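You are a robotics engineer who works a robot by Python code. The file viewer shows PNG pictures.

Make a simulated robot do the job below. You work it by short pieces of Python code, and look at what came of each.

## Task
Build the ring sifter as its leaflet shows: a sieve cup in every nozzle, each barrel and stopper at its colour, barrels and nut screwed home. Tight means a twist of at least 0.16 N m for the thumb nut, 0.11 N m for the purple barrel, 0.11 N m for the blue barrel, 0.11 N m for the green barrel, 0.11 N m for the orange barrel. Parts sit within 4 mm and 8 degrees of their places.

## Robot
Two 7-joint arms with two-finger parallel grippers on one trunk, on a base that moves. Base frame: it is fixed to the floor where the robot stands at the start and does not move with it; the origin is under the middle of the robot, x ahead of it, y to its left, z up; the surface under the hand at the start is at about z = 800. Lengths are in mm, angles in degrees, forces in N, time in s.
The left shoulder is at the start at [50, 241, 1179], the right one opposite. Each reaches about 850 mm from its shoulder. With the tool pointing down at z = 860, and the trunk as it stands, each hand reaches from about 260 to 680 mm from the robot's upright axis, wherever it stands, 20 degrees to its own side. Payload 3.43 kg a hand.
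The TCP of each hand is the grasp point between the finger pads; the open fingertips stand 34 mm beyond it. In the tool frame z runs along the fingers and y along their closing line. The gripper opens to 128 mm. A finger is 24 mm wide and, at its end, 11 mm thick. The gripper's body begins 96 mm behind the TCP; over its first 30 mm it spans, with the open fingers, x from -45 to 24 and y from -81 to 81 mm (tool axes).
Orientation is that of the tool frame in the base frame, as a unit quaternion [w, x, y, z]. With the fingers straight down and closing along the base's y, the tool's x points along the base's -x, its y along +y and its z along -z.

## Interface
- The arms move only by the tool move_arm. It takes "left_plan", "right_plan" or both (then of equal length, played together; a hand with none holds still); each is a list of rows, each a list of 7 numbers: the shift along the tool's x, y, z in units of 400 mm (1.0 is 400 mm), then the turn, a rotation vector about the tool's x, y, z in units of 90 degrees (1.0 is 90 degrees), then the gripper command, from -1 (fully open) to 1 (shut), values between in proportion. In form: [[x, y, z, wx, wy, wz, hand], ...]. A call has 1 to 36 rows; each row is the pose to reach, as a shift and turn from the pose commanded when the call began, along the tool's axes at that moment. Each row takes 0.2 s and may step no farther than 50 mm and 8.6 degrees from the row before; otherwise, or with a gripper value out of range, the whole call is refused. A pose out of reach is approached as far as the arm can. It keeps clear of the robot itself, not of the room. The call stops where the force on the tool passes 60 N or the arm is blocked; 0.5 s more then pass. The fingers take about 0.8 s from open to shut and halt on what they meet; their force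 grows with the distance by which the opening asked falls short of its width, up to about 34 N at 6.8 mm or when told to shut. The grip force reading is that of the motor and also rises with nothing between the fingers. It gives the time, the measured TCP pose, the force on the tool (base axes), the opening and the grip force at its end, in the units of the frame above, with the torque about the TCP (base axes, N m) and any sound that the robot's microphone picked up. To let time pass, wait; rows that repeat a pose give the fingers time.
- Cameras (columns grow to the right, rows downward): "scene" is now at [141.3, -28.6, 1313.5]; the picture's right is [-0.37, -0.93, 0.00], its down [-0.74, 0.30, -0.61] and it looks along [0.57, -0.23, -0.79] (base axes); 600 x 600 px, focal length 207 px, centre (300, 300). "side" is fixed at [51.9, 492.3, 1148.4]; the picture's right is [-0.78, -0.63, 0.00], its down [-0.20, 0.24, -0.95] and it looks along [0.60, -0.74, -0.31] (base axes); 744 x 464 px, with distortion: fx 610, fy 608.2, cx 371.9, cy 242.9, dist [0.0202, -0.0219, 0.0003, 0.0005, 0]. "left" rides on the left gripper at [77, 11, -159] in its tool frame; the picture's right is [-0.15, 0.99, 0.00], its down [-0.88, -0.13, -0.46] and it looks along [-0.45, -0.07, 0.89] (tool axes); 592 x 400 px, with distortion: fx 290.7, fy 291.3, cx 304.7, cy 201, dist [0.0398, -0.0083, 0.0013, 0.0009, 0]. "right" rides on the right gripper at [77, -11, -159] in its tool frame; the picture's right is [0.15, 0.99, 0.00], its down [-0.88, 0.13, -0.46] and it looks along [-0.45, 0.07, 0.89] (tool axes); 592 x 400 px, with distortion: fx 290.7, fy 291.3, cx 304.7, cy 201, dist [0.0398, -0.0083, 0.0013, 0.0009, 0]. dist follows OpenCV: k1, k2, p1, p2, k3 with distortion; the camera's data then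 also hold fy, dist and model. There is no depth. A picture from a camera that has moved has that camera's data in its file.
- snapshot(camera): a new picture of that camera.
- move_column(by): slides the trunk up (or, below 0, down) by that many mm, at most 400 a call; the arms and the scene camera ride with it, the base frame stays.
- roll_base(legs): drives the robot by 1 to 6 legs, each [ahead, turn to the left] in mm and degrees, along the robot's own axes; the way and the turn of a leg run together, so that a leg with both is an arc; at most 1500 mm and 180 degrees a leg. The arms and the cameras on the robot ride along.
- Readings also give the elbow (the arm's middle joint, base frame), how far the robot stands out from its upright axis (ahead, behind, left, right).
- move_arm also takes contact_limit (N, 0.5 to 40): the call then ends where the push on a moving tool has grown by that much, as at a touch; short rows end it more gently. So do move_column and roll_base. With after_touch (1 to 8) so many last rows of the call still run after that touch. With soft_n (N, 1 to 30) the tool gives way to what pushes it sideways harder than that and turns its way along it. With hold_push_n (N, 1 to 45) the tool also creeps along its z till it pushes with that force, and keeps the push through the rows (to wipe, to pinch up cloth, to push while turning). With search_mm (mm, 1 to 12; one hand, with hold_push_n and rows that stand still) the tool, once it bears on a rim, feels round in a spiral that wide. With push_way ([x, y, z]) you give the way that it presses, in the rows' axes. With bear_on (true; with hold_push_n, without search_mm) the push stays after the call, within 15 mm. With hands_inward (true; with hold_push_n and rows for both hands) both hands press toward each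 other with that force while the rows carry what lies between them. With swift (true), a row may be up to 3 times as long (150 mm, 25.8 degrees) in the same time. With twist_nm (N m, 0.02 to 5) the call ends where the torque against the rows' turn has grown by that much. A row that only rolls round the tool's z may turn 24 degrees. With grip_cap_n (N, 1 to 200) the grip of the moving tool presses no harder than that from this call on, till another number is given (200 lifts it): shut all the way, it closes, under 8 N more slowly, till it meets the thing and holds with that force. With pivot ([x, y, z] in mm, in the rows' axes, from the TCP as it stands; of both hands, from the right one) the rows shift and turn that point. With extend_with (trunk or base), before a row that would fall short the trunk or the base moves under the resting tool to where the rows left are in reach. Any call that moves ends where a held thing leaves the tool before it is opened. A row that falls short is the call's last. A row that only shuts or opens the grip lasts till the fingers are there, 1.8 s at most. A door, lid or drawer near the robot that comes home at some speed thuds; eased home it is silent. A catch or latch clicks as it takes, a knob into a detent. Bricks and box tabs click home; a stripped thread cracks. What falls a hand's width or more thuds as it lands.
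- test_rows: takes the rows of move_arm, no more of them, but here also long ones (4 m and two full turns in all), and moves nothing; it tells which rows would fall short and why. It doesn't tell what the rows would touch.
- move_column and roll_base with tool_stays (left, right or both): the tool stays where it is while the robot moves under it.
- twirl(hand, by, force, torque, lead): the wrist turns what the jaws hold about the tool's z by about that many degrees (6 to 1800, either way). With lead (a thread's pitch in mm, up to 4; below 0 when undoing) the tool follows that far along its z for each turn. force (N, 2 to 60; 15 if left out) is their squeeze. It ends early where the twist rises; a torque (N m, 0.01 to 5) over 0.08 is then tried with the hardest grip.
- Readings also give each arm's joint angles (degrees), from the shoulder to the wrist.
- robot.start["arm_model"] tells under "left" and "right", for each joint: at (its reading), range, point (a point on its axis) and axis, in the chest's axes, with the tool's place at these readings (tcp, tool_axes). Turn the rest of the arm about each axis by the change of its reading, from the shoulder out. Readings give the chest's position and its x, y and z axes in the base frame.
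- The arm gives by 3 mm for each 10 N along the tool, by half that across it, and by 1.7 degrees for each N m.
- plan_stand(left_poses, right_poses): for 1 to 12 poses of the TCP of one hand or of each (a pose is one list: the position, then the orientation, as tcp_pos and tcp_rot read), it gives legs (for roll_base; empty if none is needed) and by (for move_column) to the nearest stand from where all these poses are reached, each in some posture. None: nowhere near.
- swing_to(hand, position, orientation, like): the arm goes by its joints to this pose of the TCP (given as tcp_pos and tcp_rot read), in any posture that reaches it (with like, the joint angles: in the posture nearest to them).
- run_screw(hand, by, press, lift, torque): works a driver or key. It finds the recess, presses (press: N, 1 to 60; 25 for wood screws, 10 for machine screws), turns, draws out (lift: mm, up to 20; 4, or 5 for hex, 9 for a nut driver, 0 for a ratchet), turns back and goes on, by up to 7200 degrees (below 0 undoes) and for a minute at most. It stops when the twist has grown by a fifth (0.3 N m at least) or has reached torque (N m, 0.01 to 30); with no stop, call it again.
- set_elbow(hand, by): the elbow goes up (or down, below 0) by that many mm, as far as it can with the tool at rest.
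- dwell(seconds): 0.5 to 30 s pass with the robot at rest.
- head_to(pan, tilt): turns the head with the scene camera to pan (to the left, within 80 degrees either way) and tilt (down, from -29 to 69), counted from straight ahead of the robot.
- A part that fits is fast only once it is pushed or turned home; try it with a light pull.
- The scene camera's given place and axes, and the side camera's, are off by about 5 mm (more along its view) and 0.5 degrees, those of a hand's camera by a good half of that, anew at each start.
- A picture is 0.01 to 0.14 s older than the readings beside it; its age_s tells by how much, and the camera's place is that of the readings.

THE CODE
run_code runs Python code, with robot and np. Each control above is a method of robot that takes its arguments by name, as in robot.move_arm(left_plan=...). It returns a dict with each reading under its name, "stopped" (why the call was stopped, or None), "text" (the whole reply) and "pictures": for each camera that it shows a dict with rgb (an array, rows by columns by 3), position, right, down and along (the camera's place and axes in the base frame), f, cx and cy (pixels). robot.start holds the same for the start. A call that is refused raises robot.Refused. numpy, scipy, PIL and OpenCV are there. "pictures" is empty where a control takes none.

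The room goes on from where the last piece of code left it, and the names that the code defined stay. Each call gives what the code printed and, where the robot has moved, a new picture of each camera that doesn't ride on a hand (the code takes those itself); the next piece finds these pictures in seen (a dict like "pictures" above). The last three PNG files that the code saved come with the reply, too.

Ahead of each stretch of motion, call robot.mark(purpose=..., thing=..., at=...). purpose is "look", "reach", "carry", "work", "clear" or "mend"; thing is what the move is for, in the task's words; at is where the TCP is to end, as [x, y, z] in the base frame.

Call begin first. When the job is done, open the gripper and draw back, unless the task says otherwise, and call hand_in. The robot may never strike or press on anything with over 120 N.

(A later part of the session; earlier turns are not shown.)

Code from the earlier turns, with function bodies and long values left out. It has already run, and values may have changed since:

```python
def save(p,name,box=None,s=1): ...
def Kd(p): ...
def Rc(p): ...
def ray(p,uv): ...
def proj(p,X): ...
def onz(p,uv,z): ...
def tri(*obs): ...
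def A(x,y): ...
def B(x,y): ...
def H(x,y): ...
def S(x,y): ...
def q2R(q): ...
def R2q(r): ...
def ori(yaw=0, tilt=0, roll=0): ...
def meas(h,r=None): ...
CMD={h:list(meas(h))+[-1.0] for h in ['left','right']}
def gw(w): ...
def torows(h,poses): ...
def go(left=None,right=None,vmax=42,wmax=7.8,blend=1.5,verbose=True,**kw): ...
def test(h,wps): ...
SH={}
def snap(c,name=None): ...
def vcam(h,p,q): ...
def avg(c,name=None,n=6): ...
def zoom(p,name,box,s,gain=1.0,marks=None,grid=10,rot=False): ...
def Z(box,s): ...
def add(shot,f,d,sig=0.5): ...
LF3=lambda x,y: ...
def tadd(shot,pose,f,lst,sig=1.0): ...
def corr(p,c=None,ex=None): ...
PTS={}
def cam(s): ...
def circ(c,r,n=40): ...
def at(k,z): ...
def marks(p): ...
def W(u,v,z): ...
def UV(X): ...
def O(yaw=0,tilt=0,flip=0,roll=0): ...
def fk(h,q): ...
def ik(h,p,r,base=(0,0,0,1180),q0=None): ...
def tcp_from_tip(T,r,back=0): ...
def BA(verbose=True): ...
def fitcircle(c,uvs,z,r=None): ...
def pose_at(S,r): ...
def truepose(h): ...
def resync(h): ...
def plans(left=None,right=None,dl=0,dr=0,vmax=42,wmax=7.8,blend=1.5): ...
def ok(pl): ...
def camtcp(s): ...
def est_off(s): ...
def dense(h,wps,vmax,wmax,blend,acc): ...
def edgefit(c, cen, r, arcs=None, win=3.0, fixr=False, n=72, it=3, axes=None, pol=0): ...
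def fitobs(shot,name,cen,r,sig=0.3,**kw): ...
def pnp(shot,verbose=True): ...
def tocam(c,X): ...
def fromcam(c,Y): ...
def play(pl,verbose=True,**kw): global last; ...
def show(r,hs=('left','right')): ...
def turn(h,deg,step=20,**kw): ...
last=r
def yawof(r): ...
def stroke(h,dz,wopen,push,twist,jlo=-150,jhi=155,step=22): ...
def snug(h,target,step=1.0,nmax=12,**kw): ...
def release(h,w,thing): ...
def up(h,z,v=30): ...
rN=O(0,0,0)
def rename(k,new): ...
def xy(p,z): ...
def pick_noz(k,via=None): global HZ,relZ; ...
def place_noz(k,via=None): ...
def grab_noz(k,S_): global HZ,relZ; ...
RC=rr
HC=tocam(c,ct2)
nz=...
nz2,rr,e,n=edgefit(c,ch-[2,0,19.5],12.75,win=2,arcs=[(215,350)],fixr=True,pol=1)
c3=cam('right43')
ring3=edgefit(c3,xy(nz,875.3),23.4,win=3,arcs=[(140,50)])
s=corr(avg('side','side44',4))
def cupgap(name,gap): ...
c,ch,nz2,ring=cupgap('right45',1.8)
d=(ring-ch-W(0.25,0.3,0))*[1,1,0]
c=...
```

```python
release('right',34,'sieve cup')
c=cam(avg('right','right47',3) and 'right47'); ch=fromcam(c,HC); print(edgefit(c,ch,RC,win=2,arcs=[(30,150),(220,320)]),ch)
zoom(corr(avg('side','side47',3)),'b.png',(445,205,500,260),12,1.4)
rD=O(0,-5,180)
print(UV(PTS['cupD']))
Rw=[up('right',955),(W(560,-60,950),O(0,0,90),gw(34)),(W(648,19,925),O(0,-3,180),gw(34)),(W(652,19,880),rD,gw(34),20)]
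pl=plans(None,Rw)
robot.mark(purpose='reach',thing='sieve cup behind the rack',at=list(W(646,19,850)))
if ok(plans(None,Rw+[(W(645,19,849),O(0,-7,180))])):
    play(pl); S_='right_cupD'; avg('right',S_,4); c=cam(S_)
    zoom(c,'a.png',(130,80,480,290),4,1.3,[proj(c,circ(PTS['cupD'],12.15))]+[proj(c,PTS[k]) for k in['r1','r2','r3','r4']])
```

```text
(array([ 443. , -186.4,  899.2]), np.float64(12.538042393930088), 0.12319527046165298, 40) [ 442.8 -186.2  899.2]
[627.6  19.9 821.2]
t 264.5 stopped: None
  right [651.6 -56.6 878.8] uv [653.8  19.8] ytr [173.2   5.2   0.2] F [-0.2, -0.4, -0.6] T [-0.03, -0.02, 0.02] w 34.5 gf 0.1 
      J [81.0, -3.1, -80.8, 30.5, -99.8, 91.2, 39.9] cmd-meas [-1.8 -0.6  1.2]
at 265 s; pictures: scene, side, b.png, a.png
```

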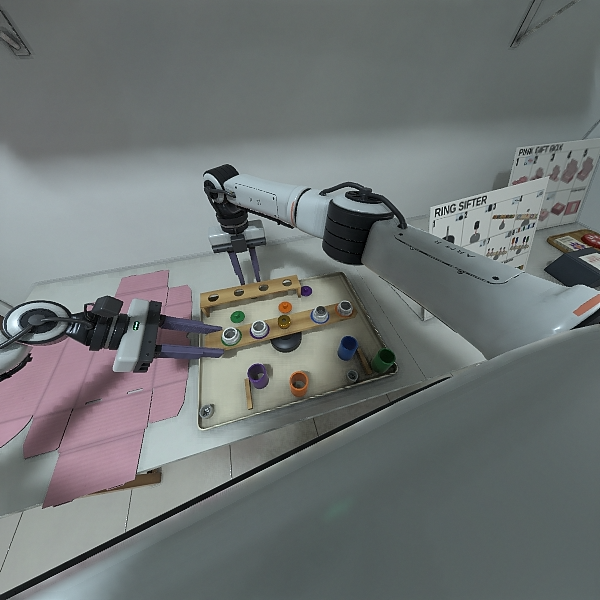

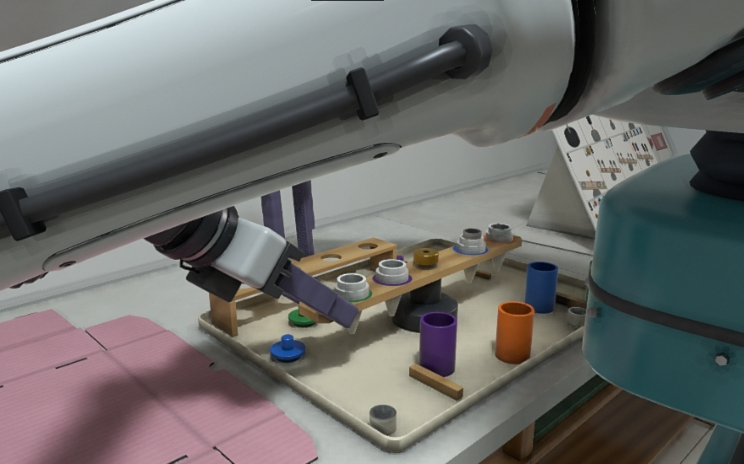

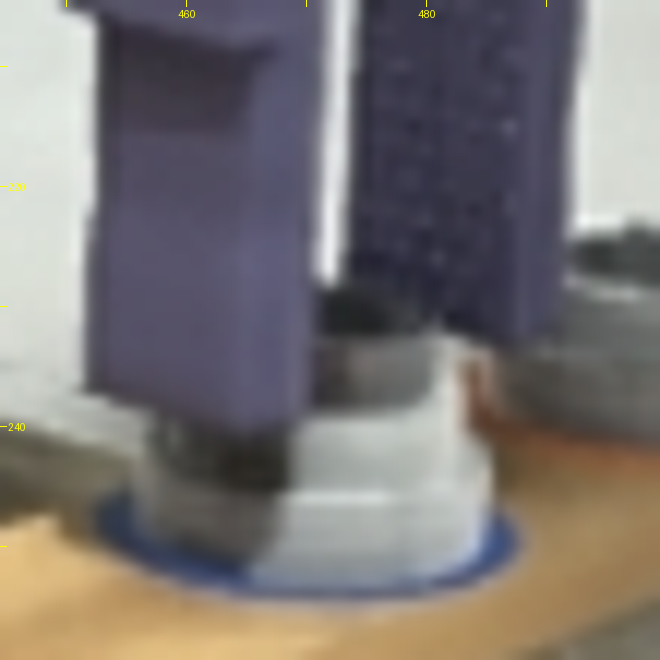

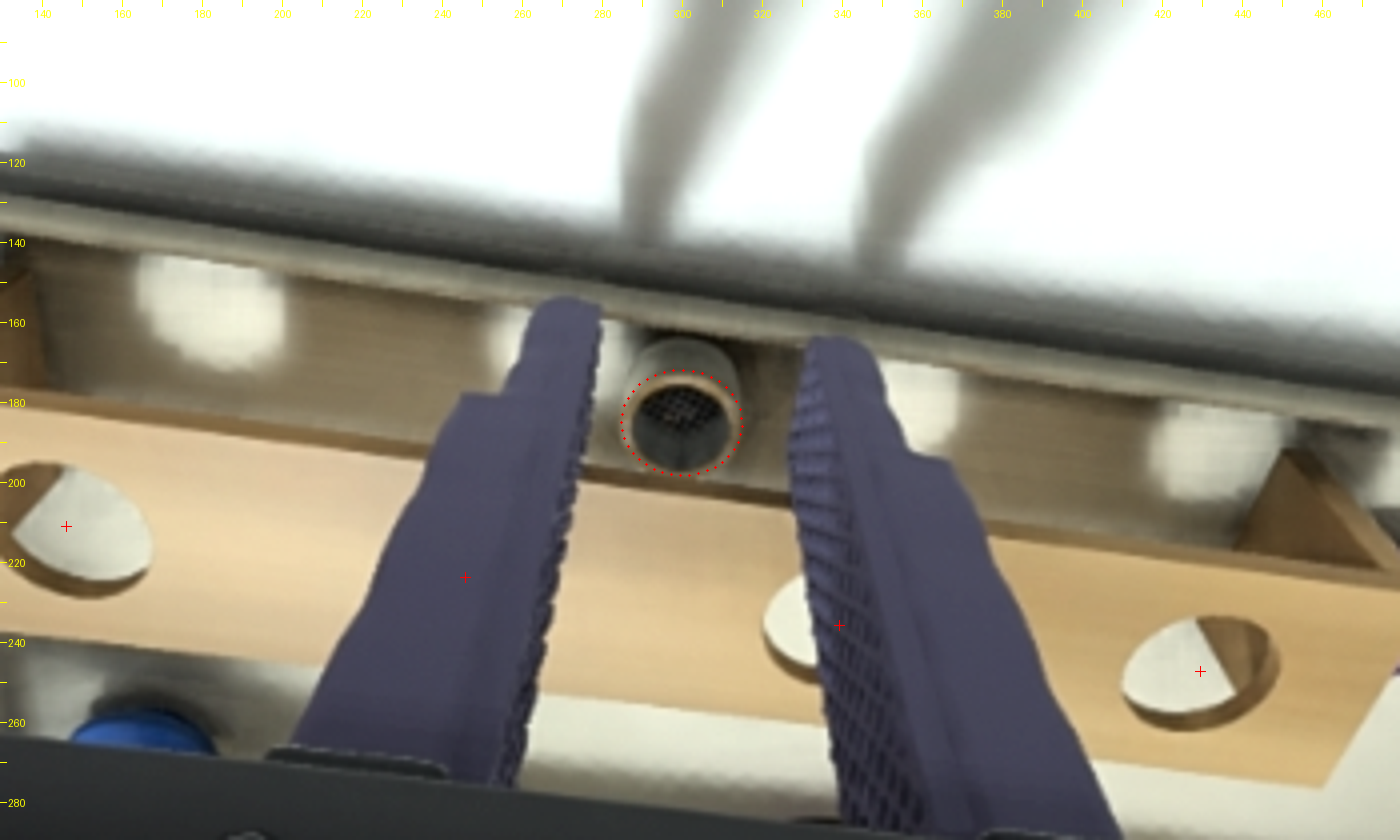

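```python
print(HC)
avg('right','right_cupD2',4); avg('scene','scene_now',4); avg('side','side_now',4)
c=cam('right_cupD2')
zoom(c,'a.png',(0,0,592,400),2,marks=[proj(c,circ(PTS['cupD'],12.15))])
zoom(SH['scene_now'],'b.png',(100,100,500,450),3)
zoom(SH['side_now'],'c.png',(0,0,744,464),1.6)
```

```text
[ -0.7 -15.5 200.1]
at 265 s; pictures: a.png, b.png, c.png
```

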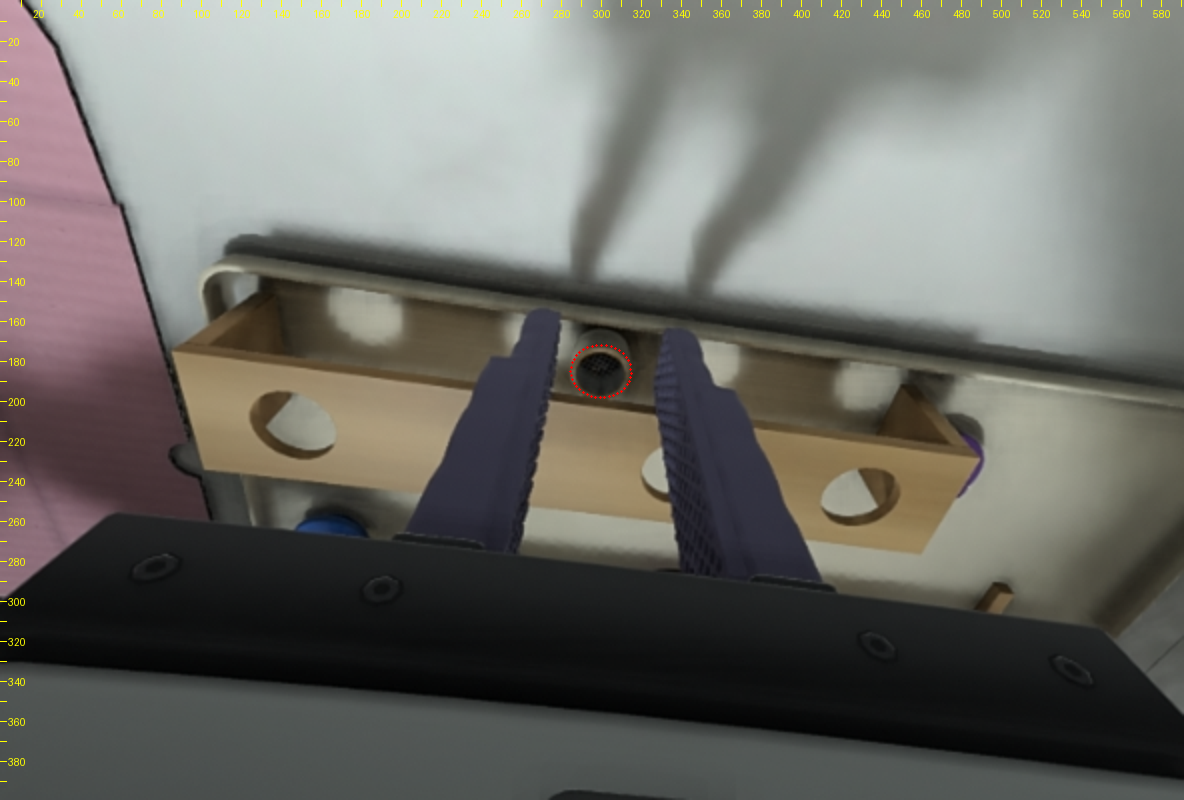

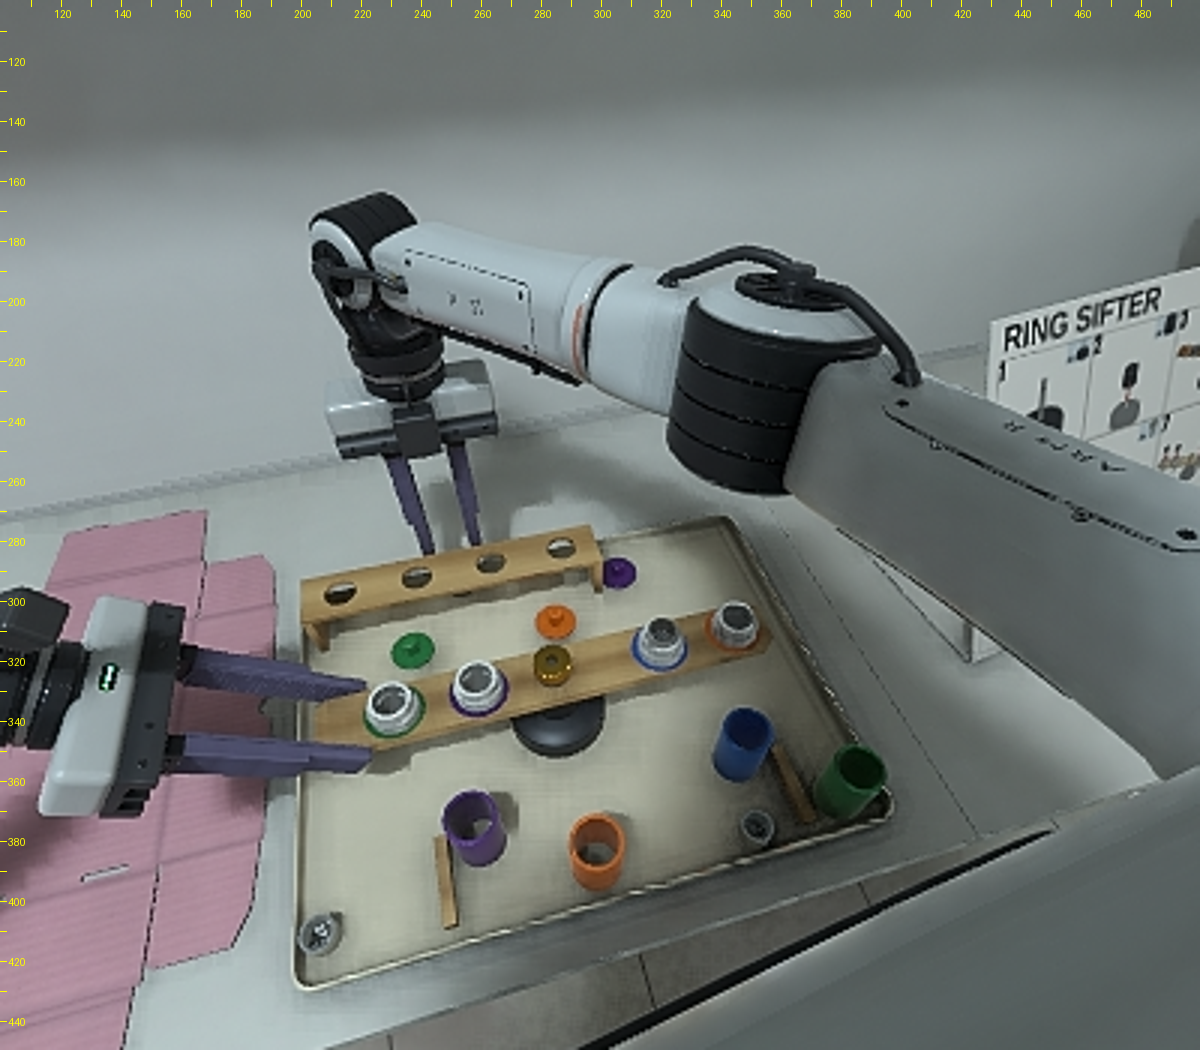

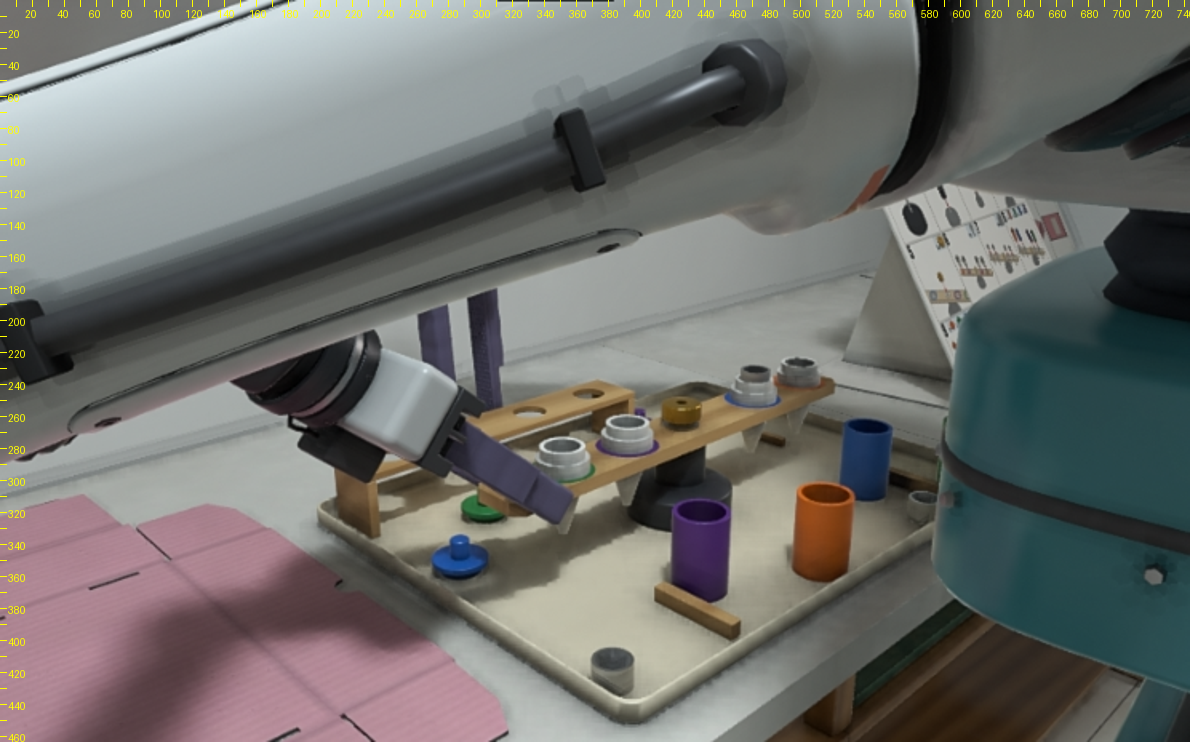

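```python
c=cam('right_cupD2')
print(edgefit(c,PTS['cupD'],12.15,win=2,fixr=True), UV(edgefit(c,PTS['cupD'],12.15,win=2,fixr=True)[0]))
vs=np.linspace(-30,70,40)
zoom(c,'a.png',(250,140,370,230),10,gain=1.5,marks=[proj(c,circ(PTS['cupD'],12.15)),proj(c,[W(632.7,v,855.4) for v in vs]),proj(c,[W(632.7,v,851.5) for v in vs]),proj(c,[W(641,v,814) for v in vs]),proj(c,[W(644,v,814) for v in vs])])
zoom(c,'b.png',(250,140,370,230),10,gain=1.5)
for th in (7,8,9,10,12):
    r=O(0,-th,180); print(th, ok({'right':[(W(648.5,19.9,868),r,gw(34)),(W(645.2,19.9,849.3),r,gw(34))]}))
print([l for l in last['text'].split('\n') if l.startswith(('stands','robot x','trunk'))])
```

```text
(array([624.7, -53.3, 821.2]), 12.15, 0.07626174434042277, 38) [626.7  20.  821.2]
7 True
8 True
9 True
right hand would fall short: row 1, 2 (row 1: the arm is stretched; short by 3.0 mm and 1.0 degrees; the last pose is in reach with the trunk moved by -50.0 mm; with extend_with the robot looks for a place from which the rows are in reach)
10 False
right hand would fall short: row 1, 2 (row 1: the arm is stretched; short by 5.0 mm and 3.0 degrees; no clear posture reaches the last pose from here; it does with the base 100.0 mm ahead and 0.0 to the left; it does with the tool turned by [9.0, -12.0, -2.0] degrees about the base axes; with extend_with the robot looks for a place from which the rows are in reach)
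12 False
['trunk travel left (down, up): [-350.0, 51.0]', 'robot x, y, heading: [53.3, -0.1, -0.4]', 'stands out: [711.0, 280.0, 542.0, 294.0]']
at 265 s; pictures: scene, side, a.png, b.png
```

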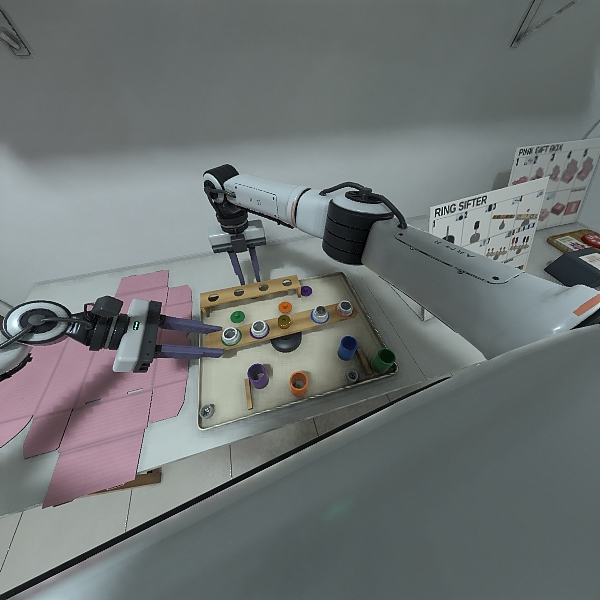

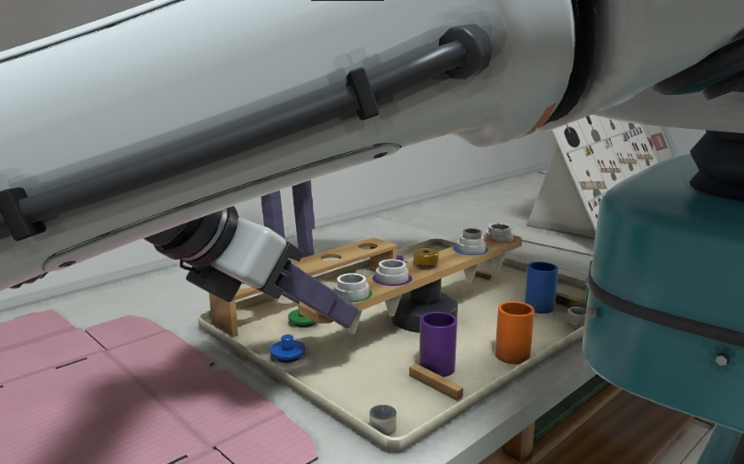

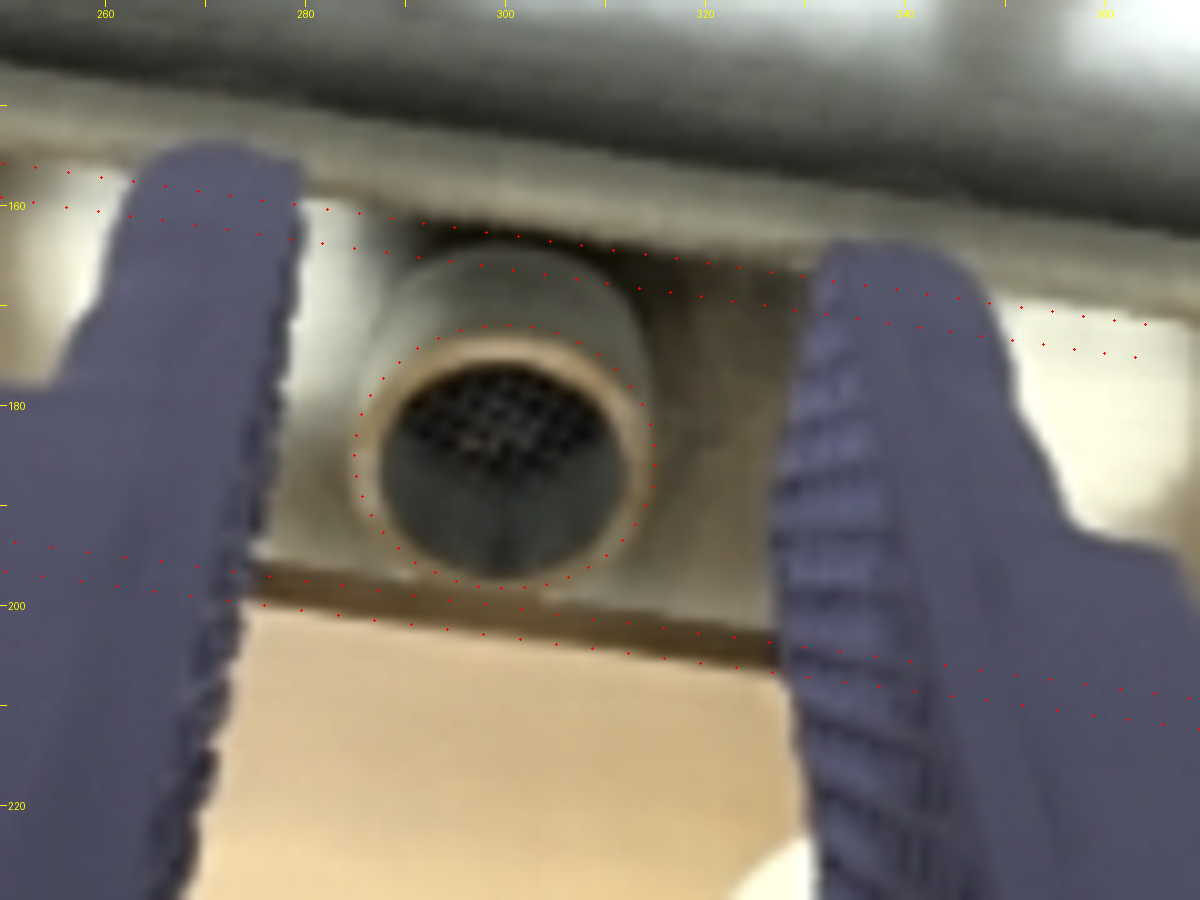

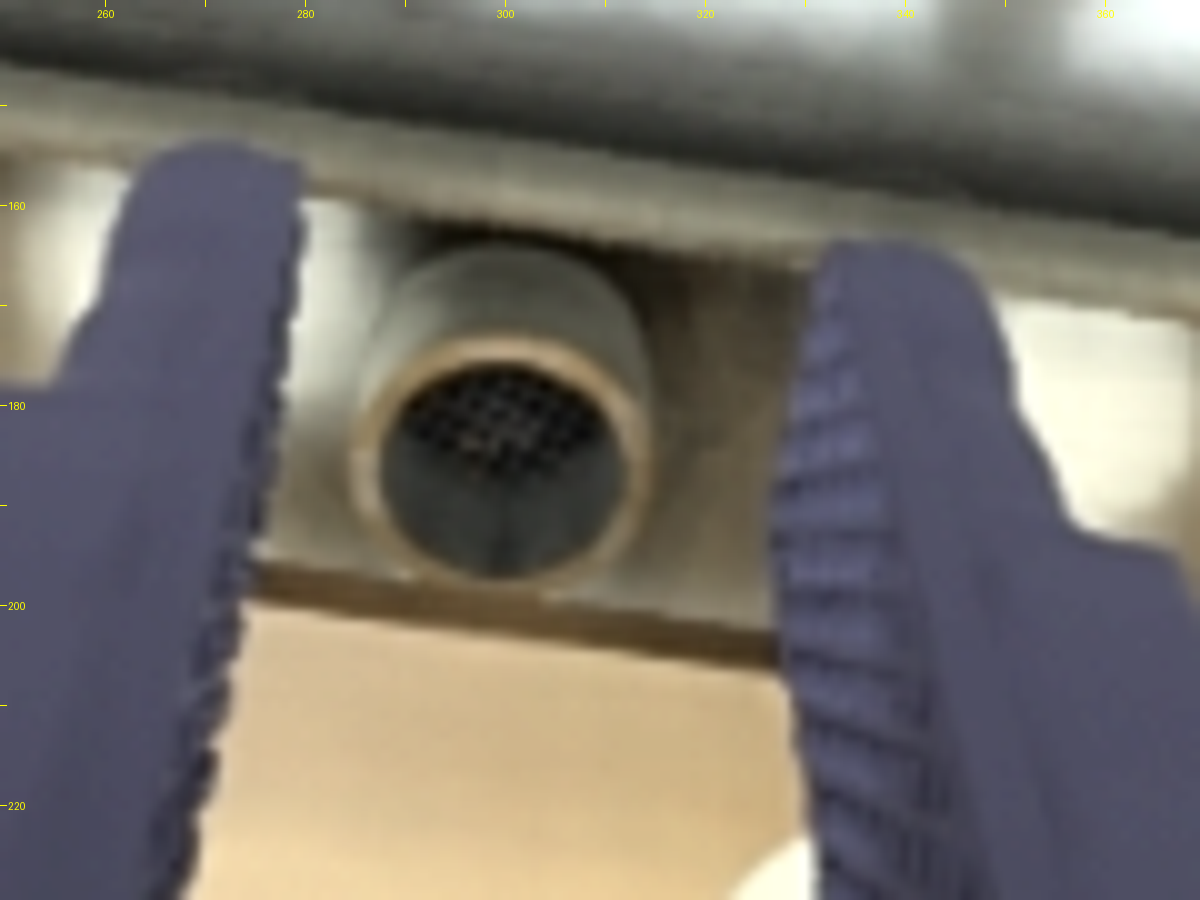

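```python
rD=O(0,-8,180)
off=est_off('right_cupD2'); print('off',off, UV(off))
tgt=W(645.6,19.9,850)
robot.mark(purpose='reach',thing='sieve cup',at=list(tgt))
r=go(right=[(W(650,19.9,871)+off*[1,1,0.5],rD,None,8),(tgt+off*[1,1,0.5],rD,None,5)],contact_limit=3)
avg('right','right_cupD3',4); c=cam('right_cupD3')
f=edgefit(c,PTS['cupD'],12.15,win=3,fixr=True,arcs=[(180,360)]); print(f,UV(f[0]))
print('camtcp',UV(camtcp('right_cupD3')))
zoom(c,'a.png',(240,130,380,250),8,gain=1.5,marks=[proj(c,circ(f[0],12.15)),proj(c,[W(632.7,v,855.4) for v in vs]),proj(c,[W(645,v,814) for v in vs])])
```

```text
off [-1.3 -0.9  1.1] [-1.2 -1.   1.1]
t 266.2 stopped: None
  right [643.4 -56.3 850.8] uv [645.6  19.2] ytr [173.2   7.8   0.1] F [0.8, -0.8, 3.6] T [0.04, 0.0, 0.02] w 34.3 gf 0.1 
      J [78.9, -6.8, -81.1, 22.1, -99.3, 90.1, 35.3] cmd-meas [-1.2 -0.2 -0.3]
(array([623.8, -52.5, 821.2]), 12.15, 0.07724608373829288, 29) [625.7  20.7 821.2]
camtcp [645.1  20.1 850.7]
at 266 s; pictures: scene, side, a.png
```

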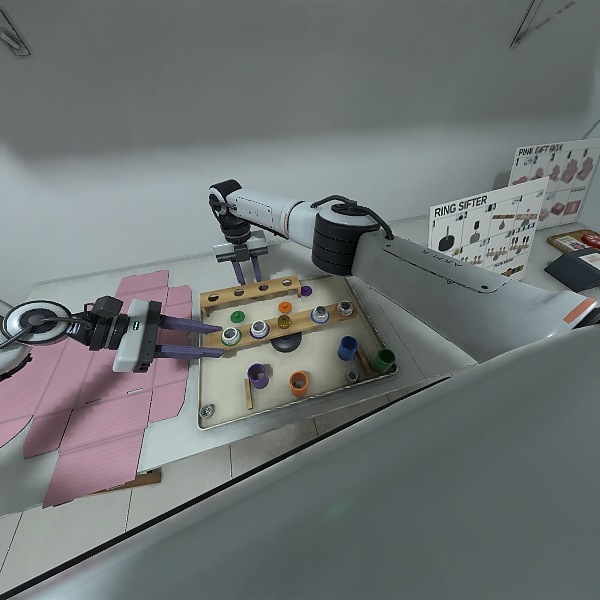

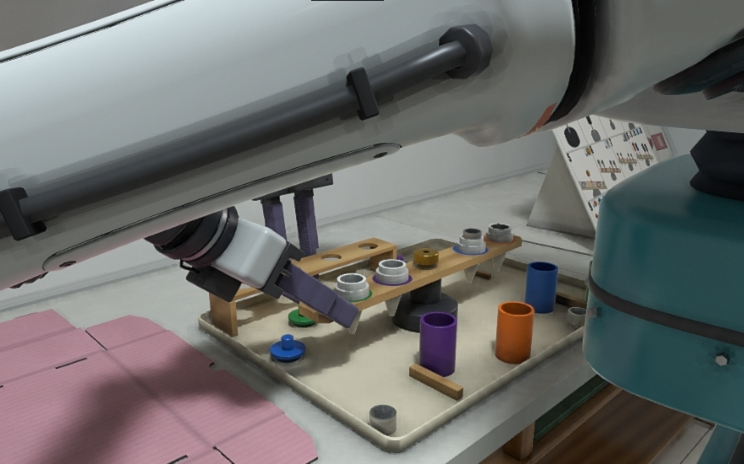

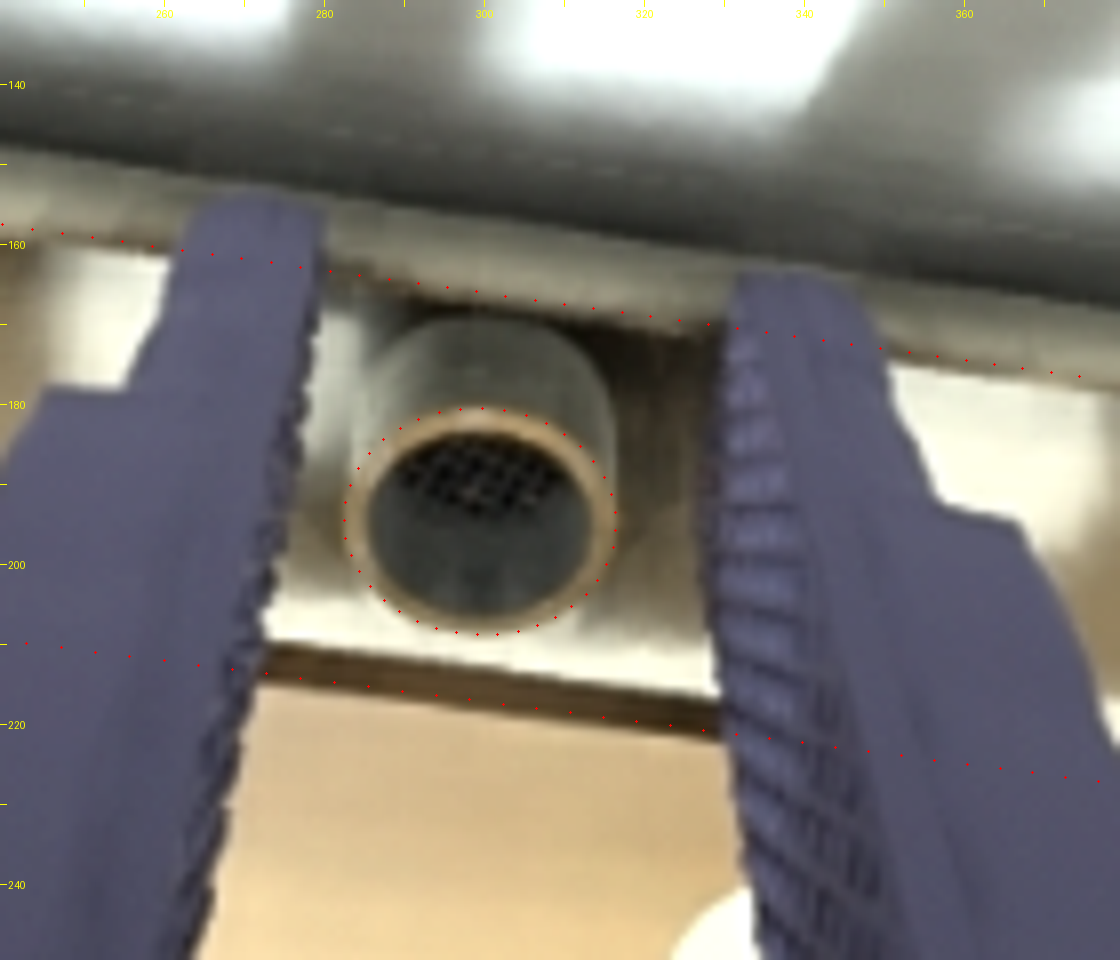

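```python
rs=[robot.snapshot(camera='right') for i in range(8)]
print(list(rs[0].keys()))
for x in rs: print(x.get('right_contact_force'),x.get('right_wrist_torque'),x.get('left_contact_force'))
q=SH['right_cupD3']['tcp'][1]; p0=camtcp('right_cupD3')
mk=[proj(c,[p0+q.apply([x,s*17.15,34]) for x in np.linspace(-12,12,9)]+[p0+q.apply([-12,s*17.15,z]) for z in np.linspace(34,-10,12)]+[p0+q.apply([12,s*17.15,z]) for z in np.linspace(34,-10,12)]) for s in (1,-1)]
zoom(c,'a.png',(240,130,380,250),8,gain=1.8,marks=mk)
print(q.inv().apply(f[0]-p0))
avg('side','side_D',4); zoom(SH['side_D'],'b.png',(240,170,380,310),8,gain=1.3)
```

```text
['stopped', 'text', 'taken', 'pictures']
None None None
None None None
None None None
None None None
None None None
None None None
None None None
None None None
[-15.2  -0.6  31.8]
at 266 s; pictures: a.png, b.png
```

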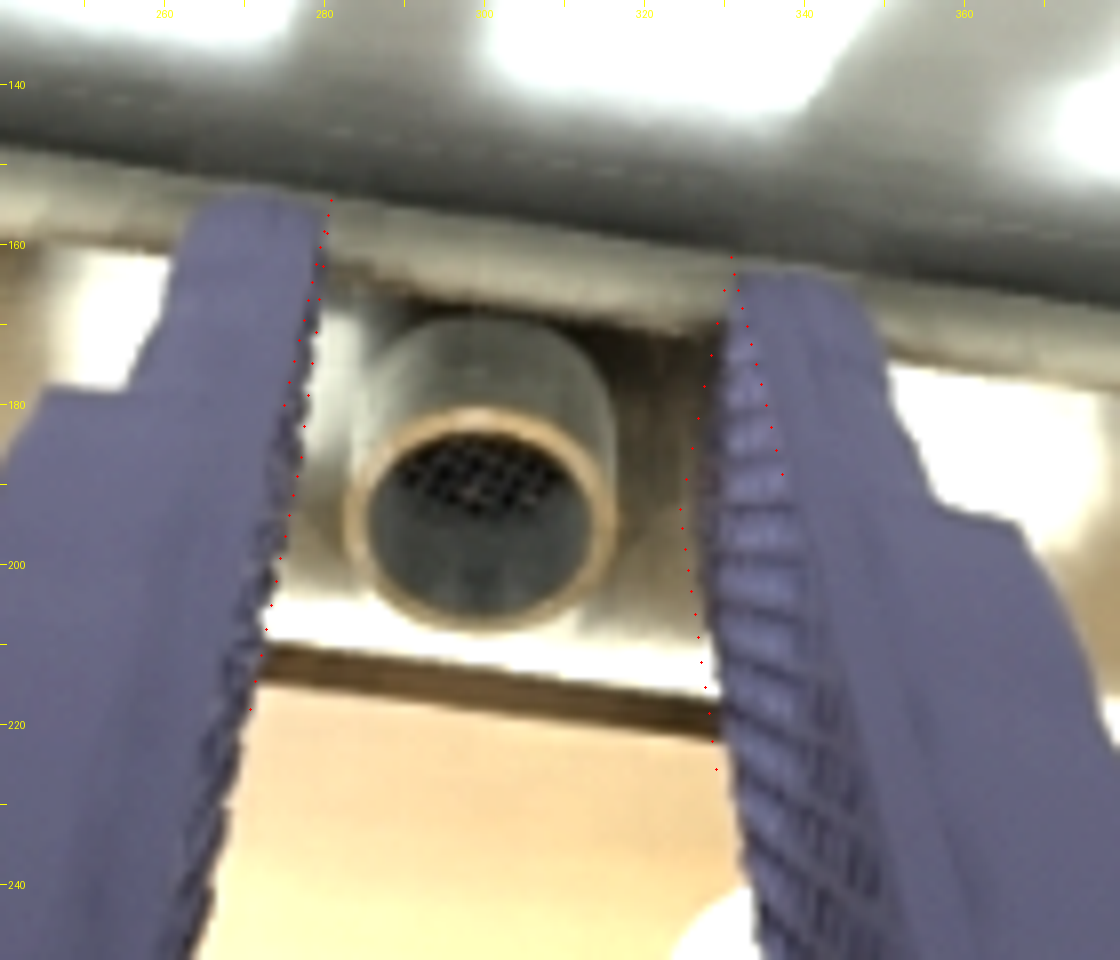

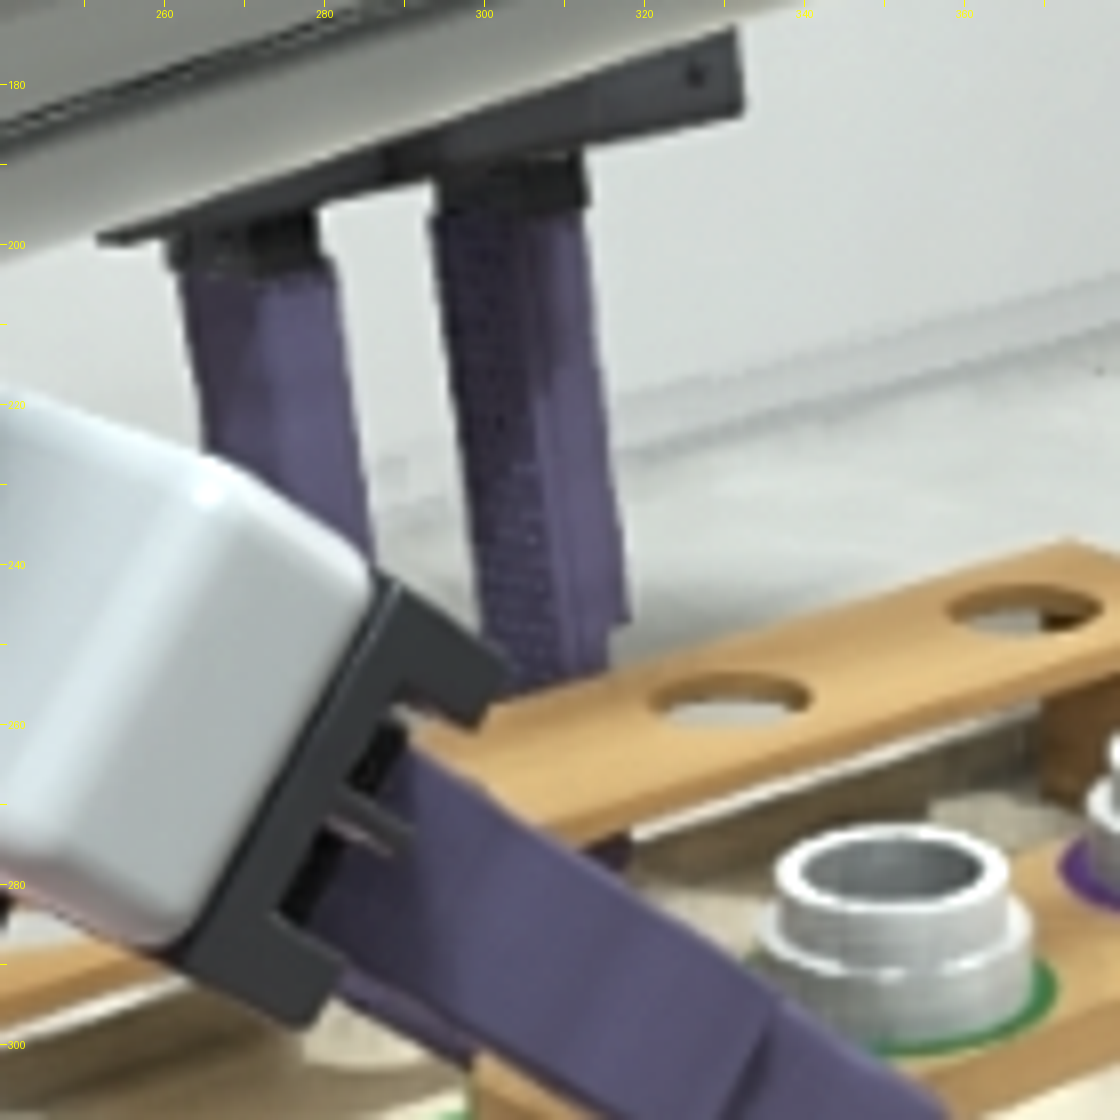

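```python
last=robot.dwell(seconds=1.0); show(last)
```

```text
t 267.2 stopped: None
  left [471.5  80.1 888.3] uv [458.9 134.6] ytr [ 83.9 -49.6   0.2] F [-0.3, 0.0, -1.0] T [-0.03, -0.02, 0.02] w 47.1 gf 34.1 
      J [61.1, 52.4, -78.1, 103.1, -65.8, 52.9, -63.7] cmd-meas [ 0.7  0.3 -0.4]
  right [643.4 -56.3 850.8] uv [645.6  19.2] ytr [173.2   7.8   0.1] F [0.0, -0.6, 3.0] T [0.02, -0.02, -0.03] w 34.3 gf 0.0 
      J [78.9, -6.7, -81.1, 22.3, -99.3, 90.1, 35.4] cmd-meas [-1.2 -0.2 -0.3]
at 267 s; pictures: scene, side
```

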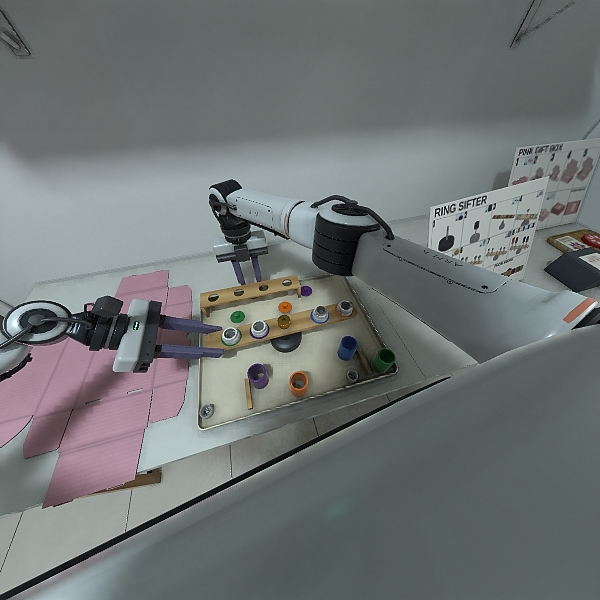

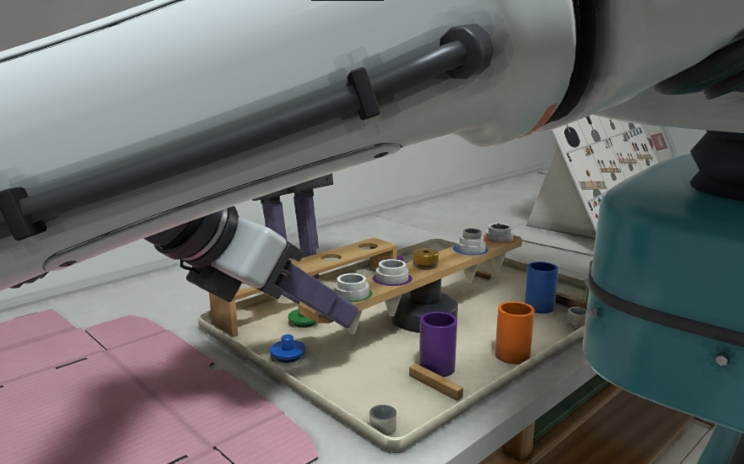

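```python
p=CMD['right'][0].copy()
robot.mark(purpose='reach',thing='sieve cup',at=list(p+W(-3,0.6,1)))
r=play({'right':[(p+W(-0.75*i,0.15*i,0.6+0.12*i),rD,gw(34)) for i in range(1,5)]},contact_limit=2.5)
def lookD(n):
    avg('right',n,4); c=cam(n)
    f=edgefit(c,PTS['cupD']+[-1.5,0.5,0],12.15,win=3,fixr=True,arcs=[(180,360)]); 
    q=SH[n]['tcp'][1]; p0=camtcp(n)
    print('cup',UV(f[0]),f[2],'camtcp',UV(p0),'in tool',q.inv().apply(f[0]-p0),'px',proj(c,f[0]))
    zoom(c,'a.png',(240,130,380,250),8,gain=1.5,marks=[proj(c,circ(f[0],12.15))]); return c,f
c,f=lookD('right_cupD4')
```

```text
t 268.4 stopped: stopped in row 3 (right hand): the force on the tool changed by as much as was asked; the commanded pose now lies on the row's line, as far along as the tool got
  right [643.3 -56.2 850.9] uv [645.5  19.2] ytr [173.2   7.9   0.2] F [-0.5, -0.6, -0.4] T [-0.01, 0.01, -0.04] w 34.2 gf 0.0 
      J [78.9, -6.8, -81.1, 22.1, -99.2, 90.1, 35.3] cmd-meas [-1.1 -0.3 -0.4]
cup [623.7  19.2 821.2] 0.153235280455988 camtcp [644.8  19.9 850.8] in tool [-16.8   0.6  32.2] px [[301.3 197.4]]
at 268 s; pictures: scene, side, a.png
```

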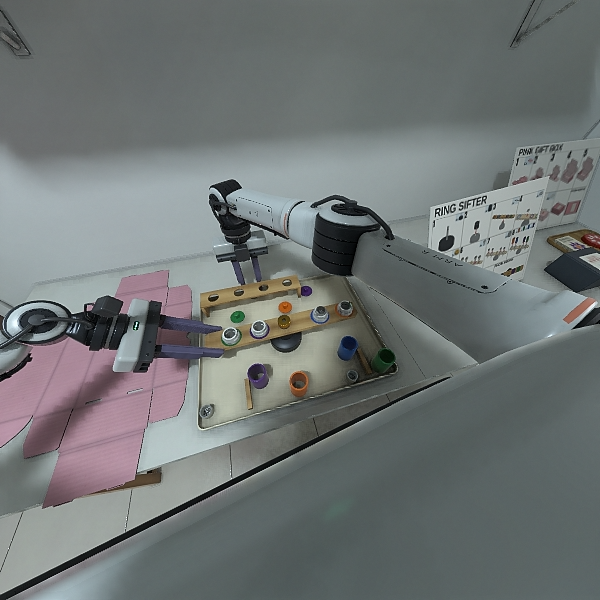

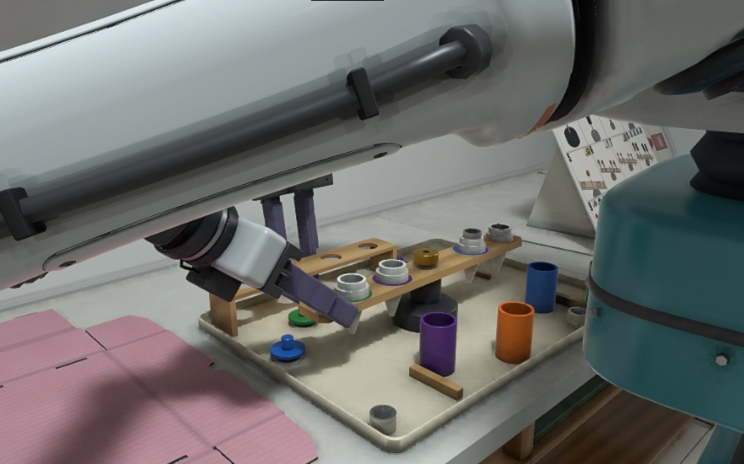

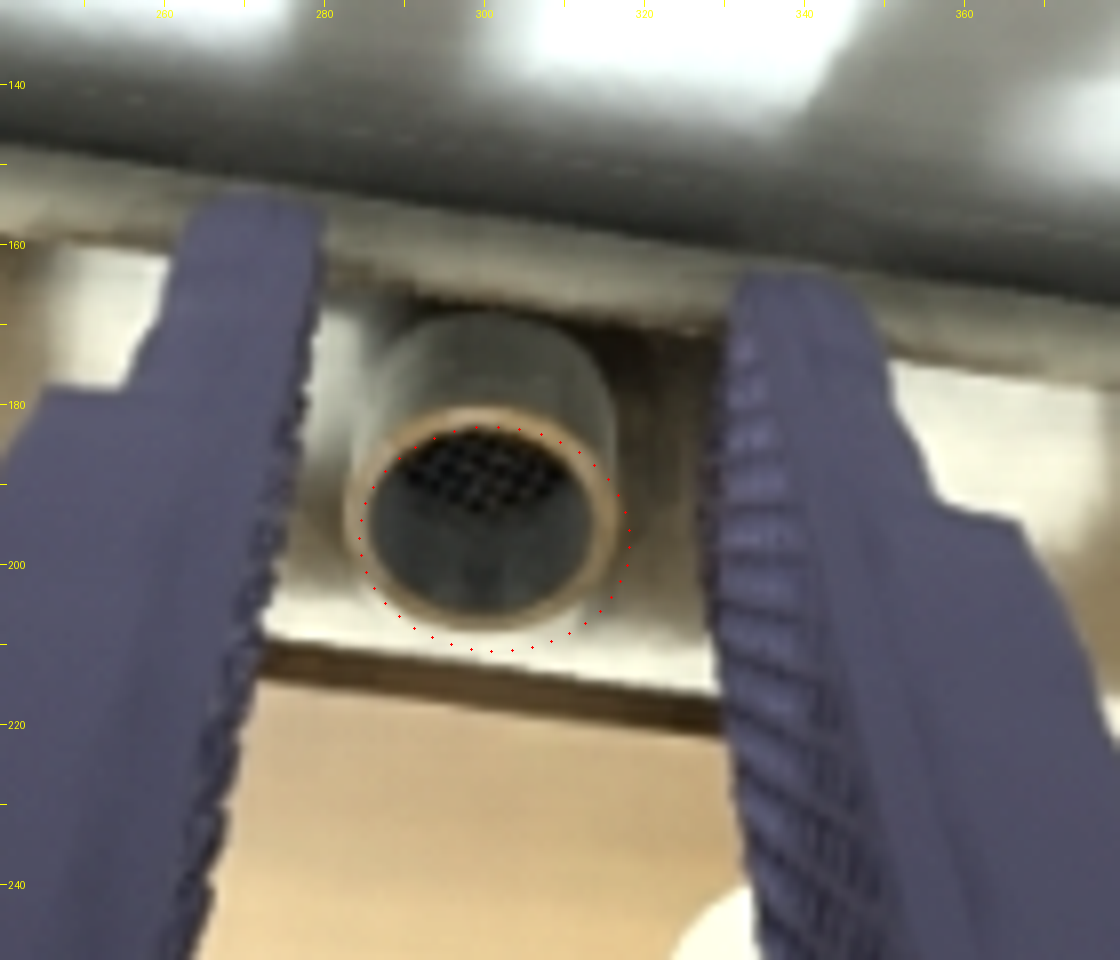

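```python
p=CMD['right'][0].copy()
r=play({'right':[(p+W(-0.8*i,0.2*i,0.15+0.12*i),rD,gw(34)) for i in range(1,5)]},contact_limit=2.5)
def lookD(n):
    avg('right',n,4); c=cam(n)
    g0=onz(c,(299.6,193),821.2)
    f=edgefit(c,g0,9.9,win=3,fixr=False,pol=1); 
    q=SH[n]['tcp'][1]; p0=camtcp(n)
    print('cup',UV(f[0]),f[1:],'camtcp',UV(p0),'in tool',q.inv().apply(f[0]-p0),'px',proj(c,f[0]))
    zoom(c,'a.png',(240,130,380,250),8,gain=1.5,marks=[proj(c,circ(f[0],f[1]))]); return c,f
c,f=lookD('right_cupD5')
```

```text
t 269.4 stopped: stopped in row 3 (right hand): the force on the tool changed by as much as was asked; the commanded pose now lies on the row's line, as far along as the tool got
  right [643.3 -56.1 850.9] uv [645.5  19.3] ytr [173.2   7.9   0.2] F [0.5, 0.0, 1.3] T [-0.02, 0.0, 0.02] w 34.2 gf 0.2 
      J [78.9, -6.8, -81.1, 22.1, -99.2, 90.1, 35.3] cmd-meas [-1.1 -0.4 -0.4]
cup [625.5  20.8 821.2] (np.float64(10.047360218432146), 0.036683974306790684, 55) camtcp [644.9  20.  850.8] in tool [-15.1  -0.9  31.9] px [[299.7 195.1]]
at 269 s; pictures: scene, side, a.png
```

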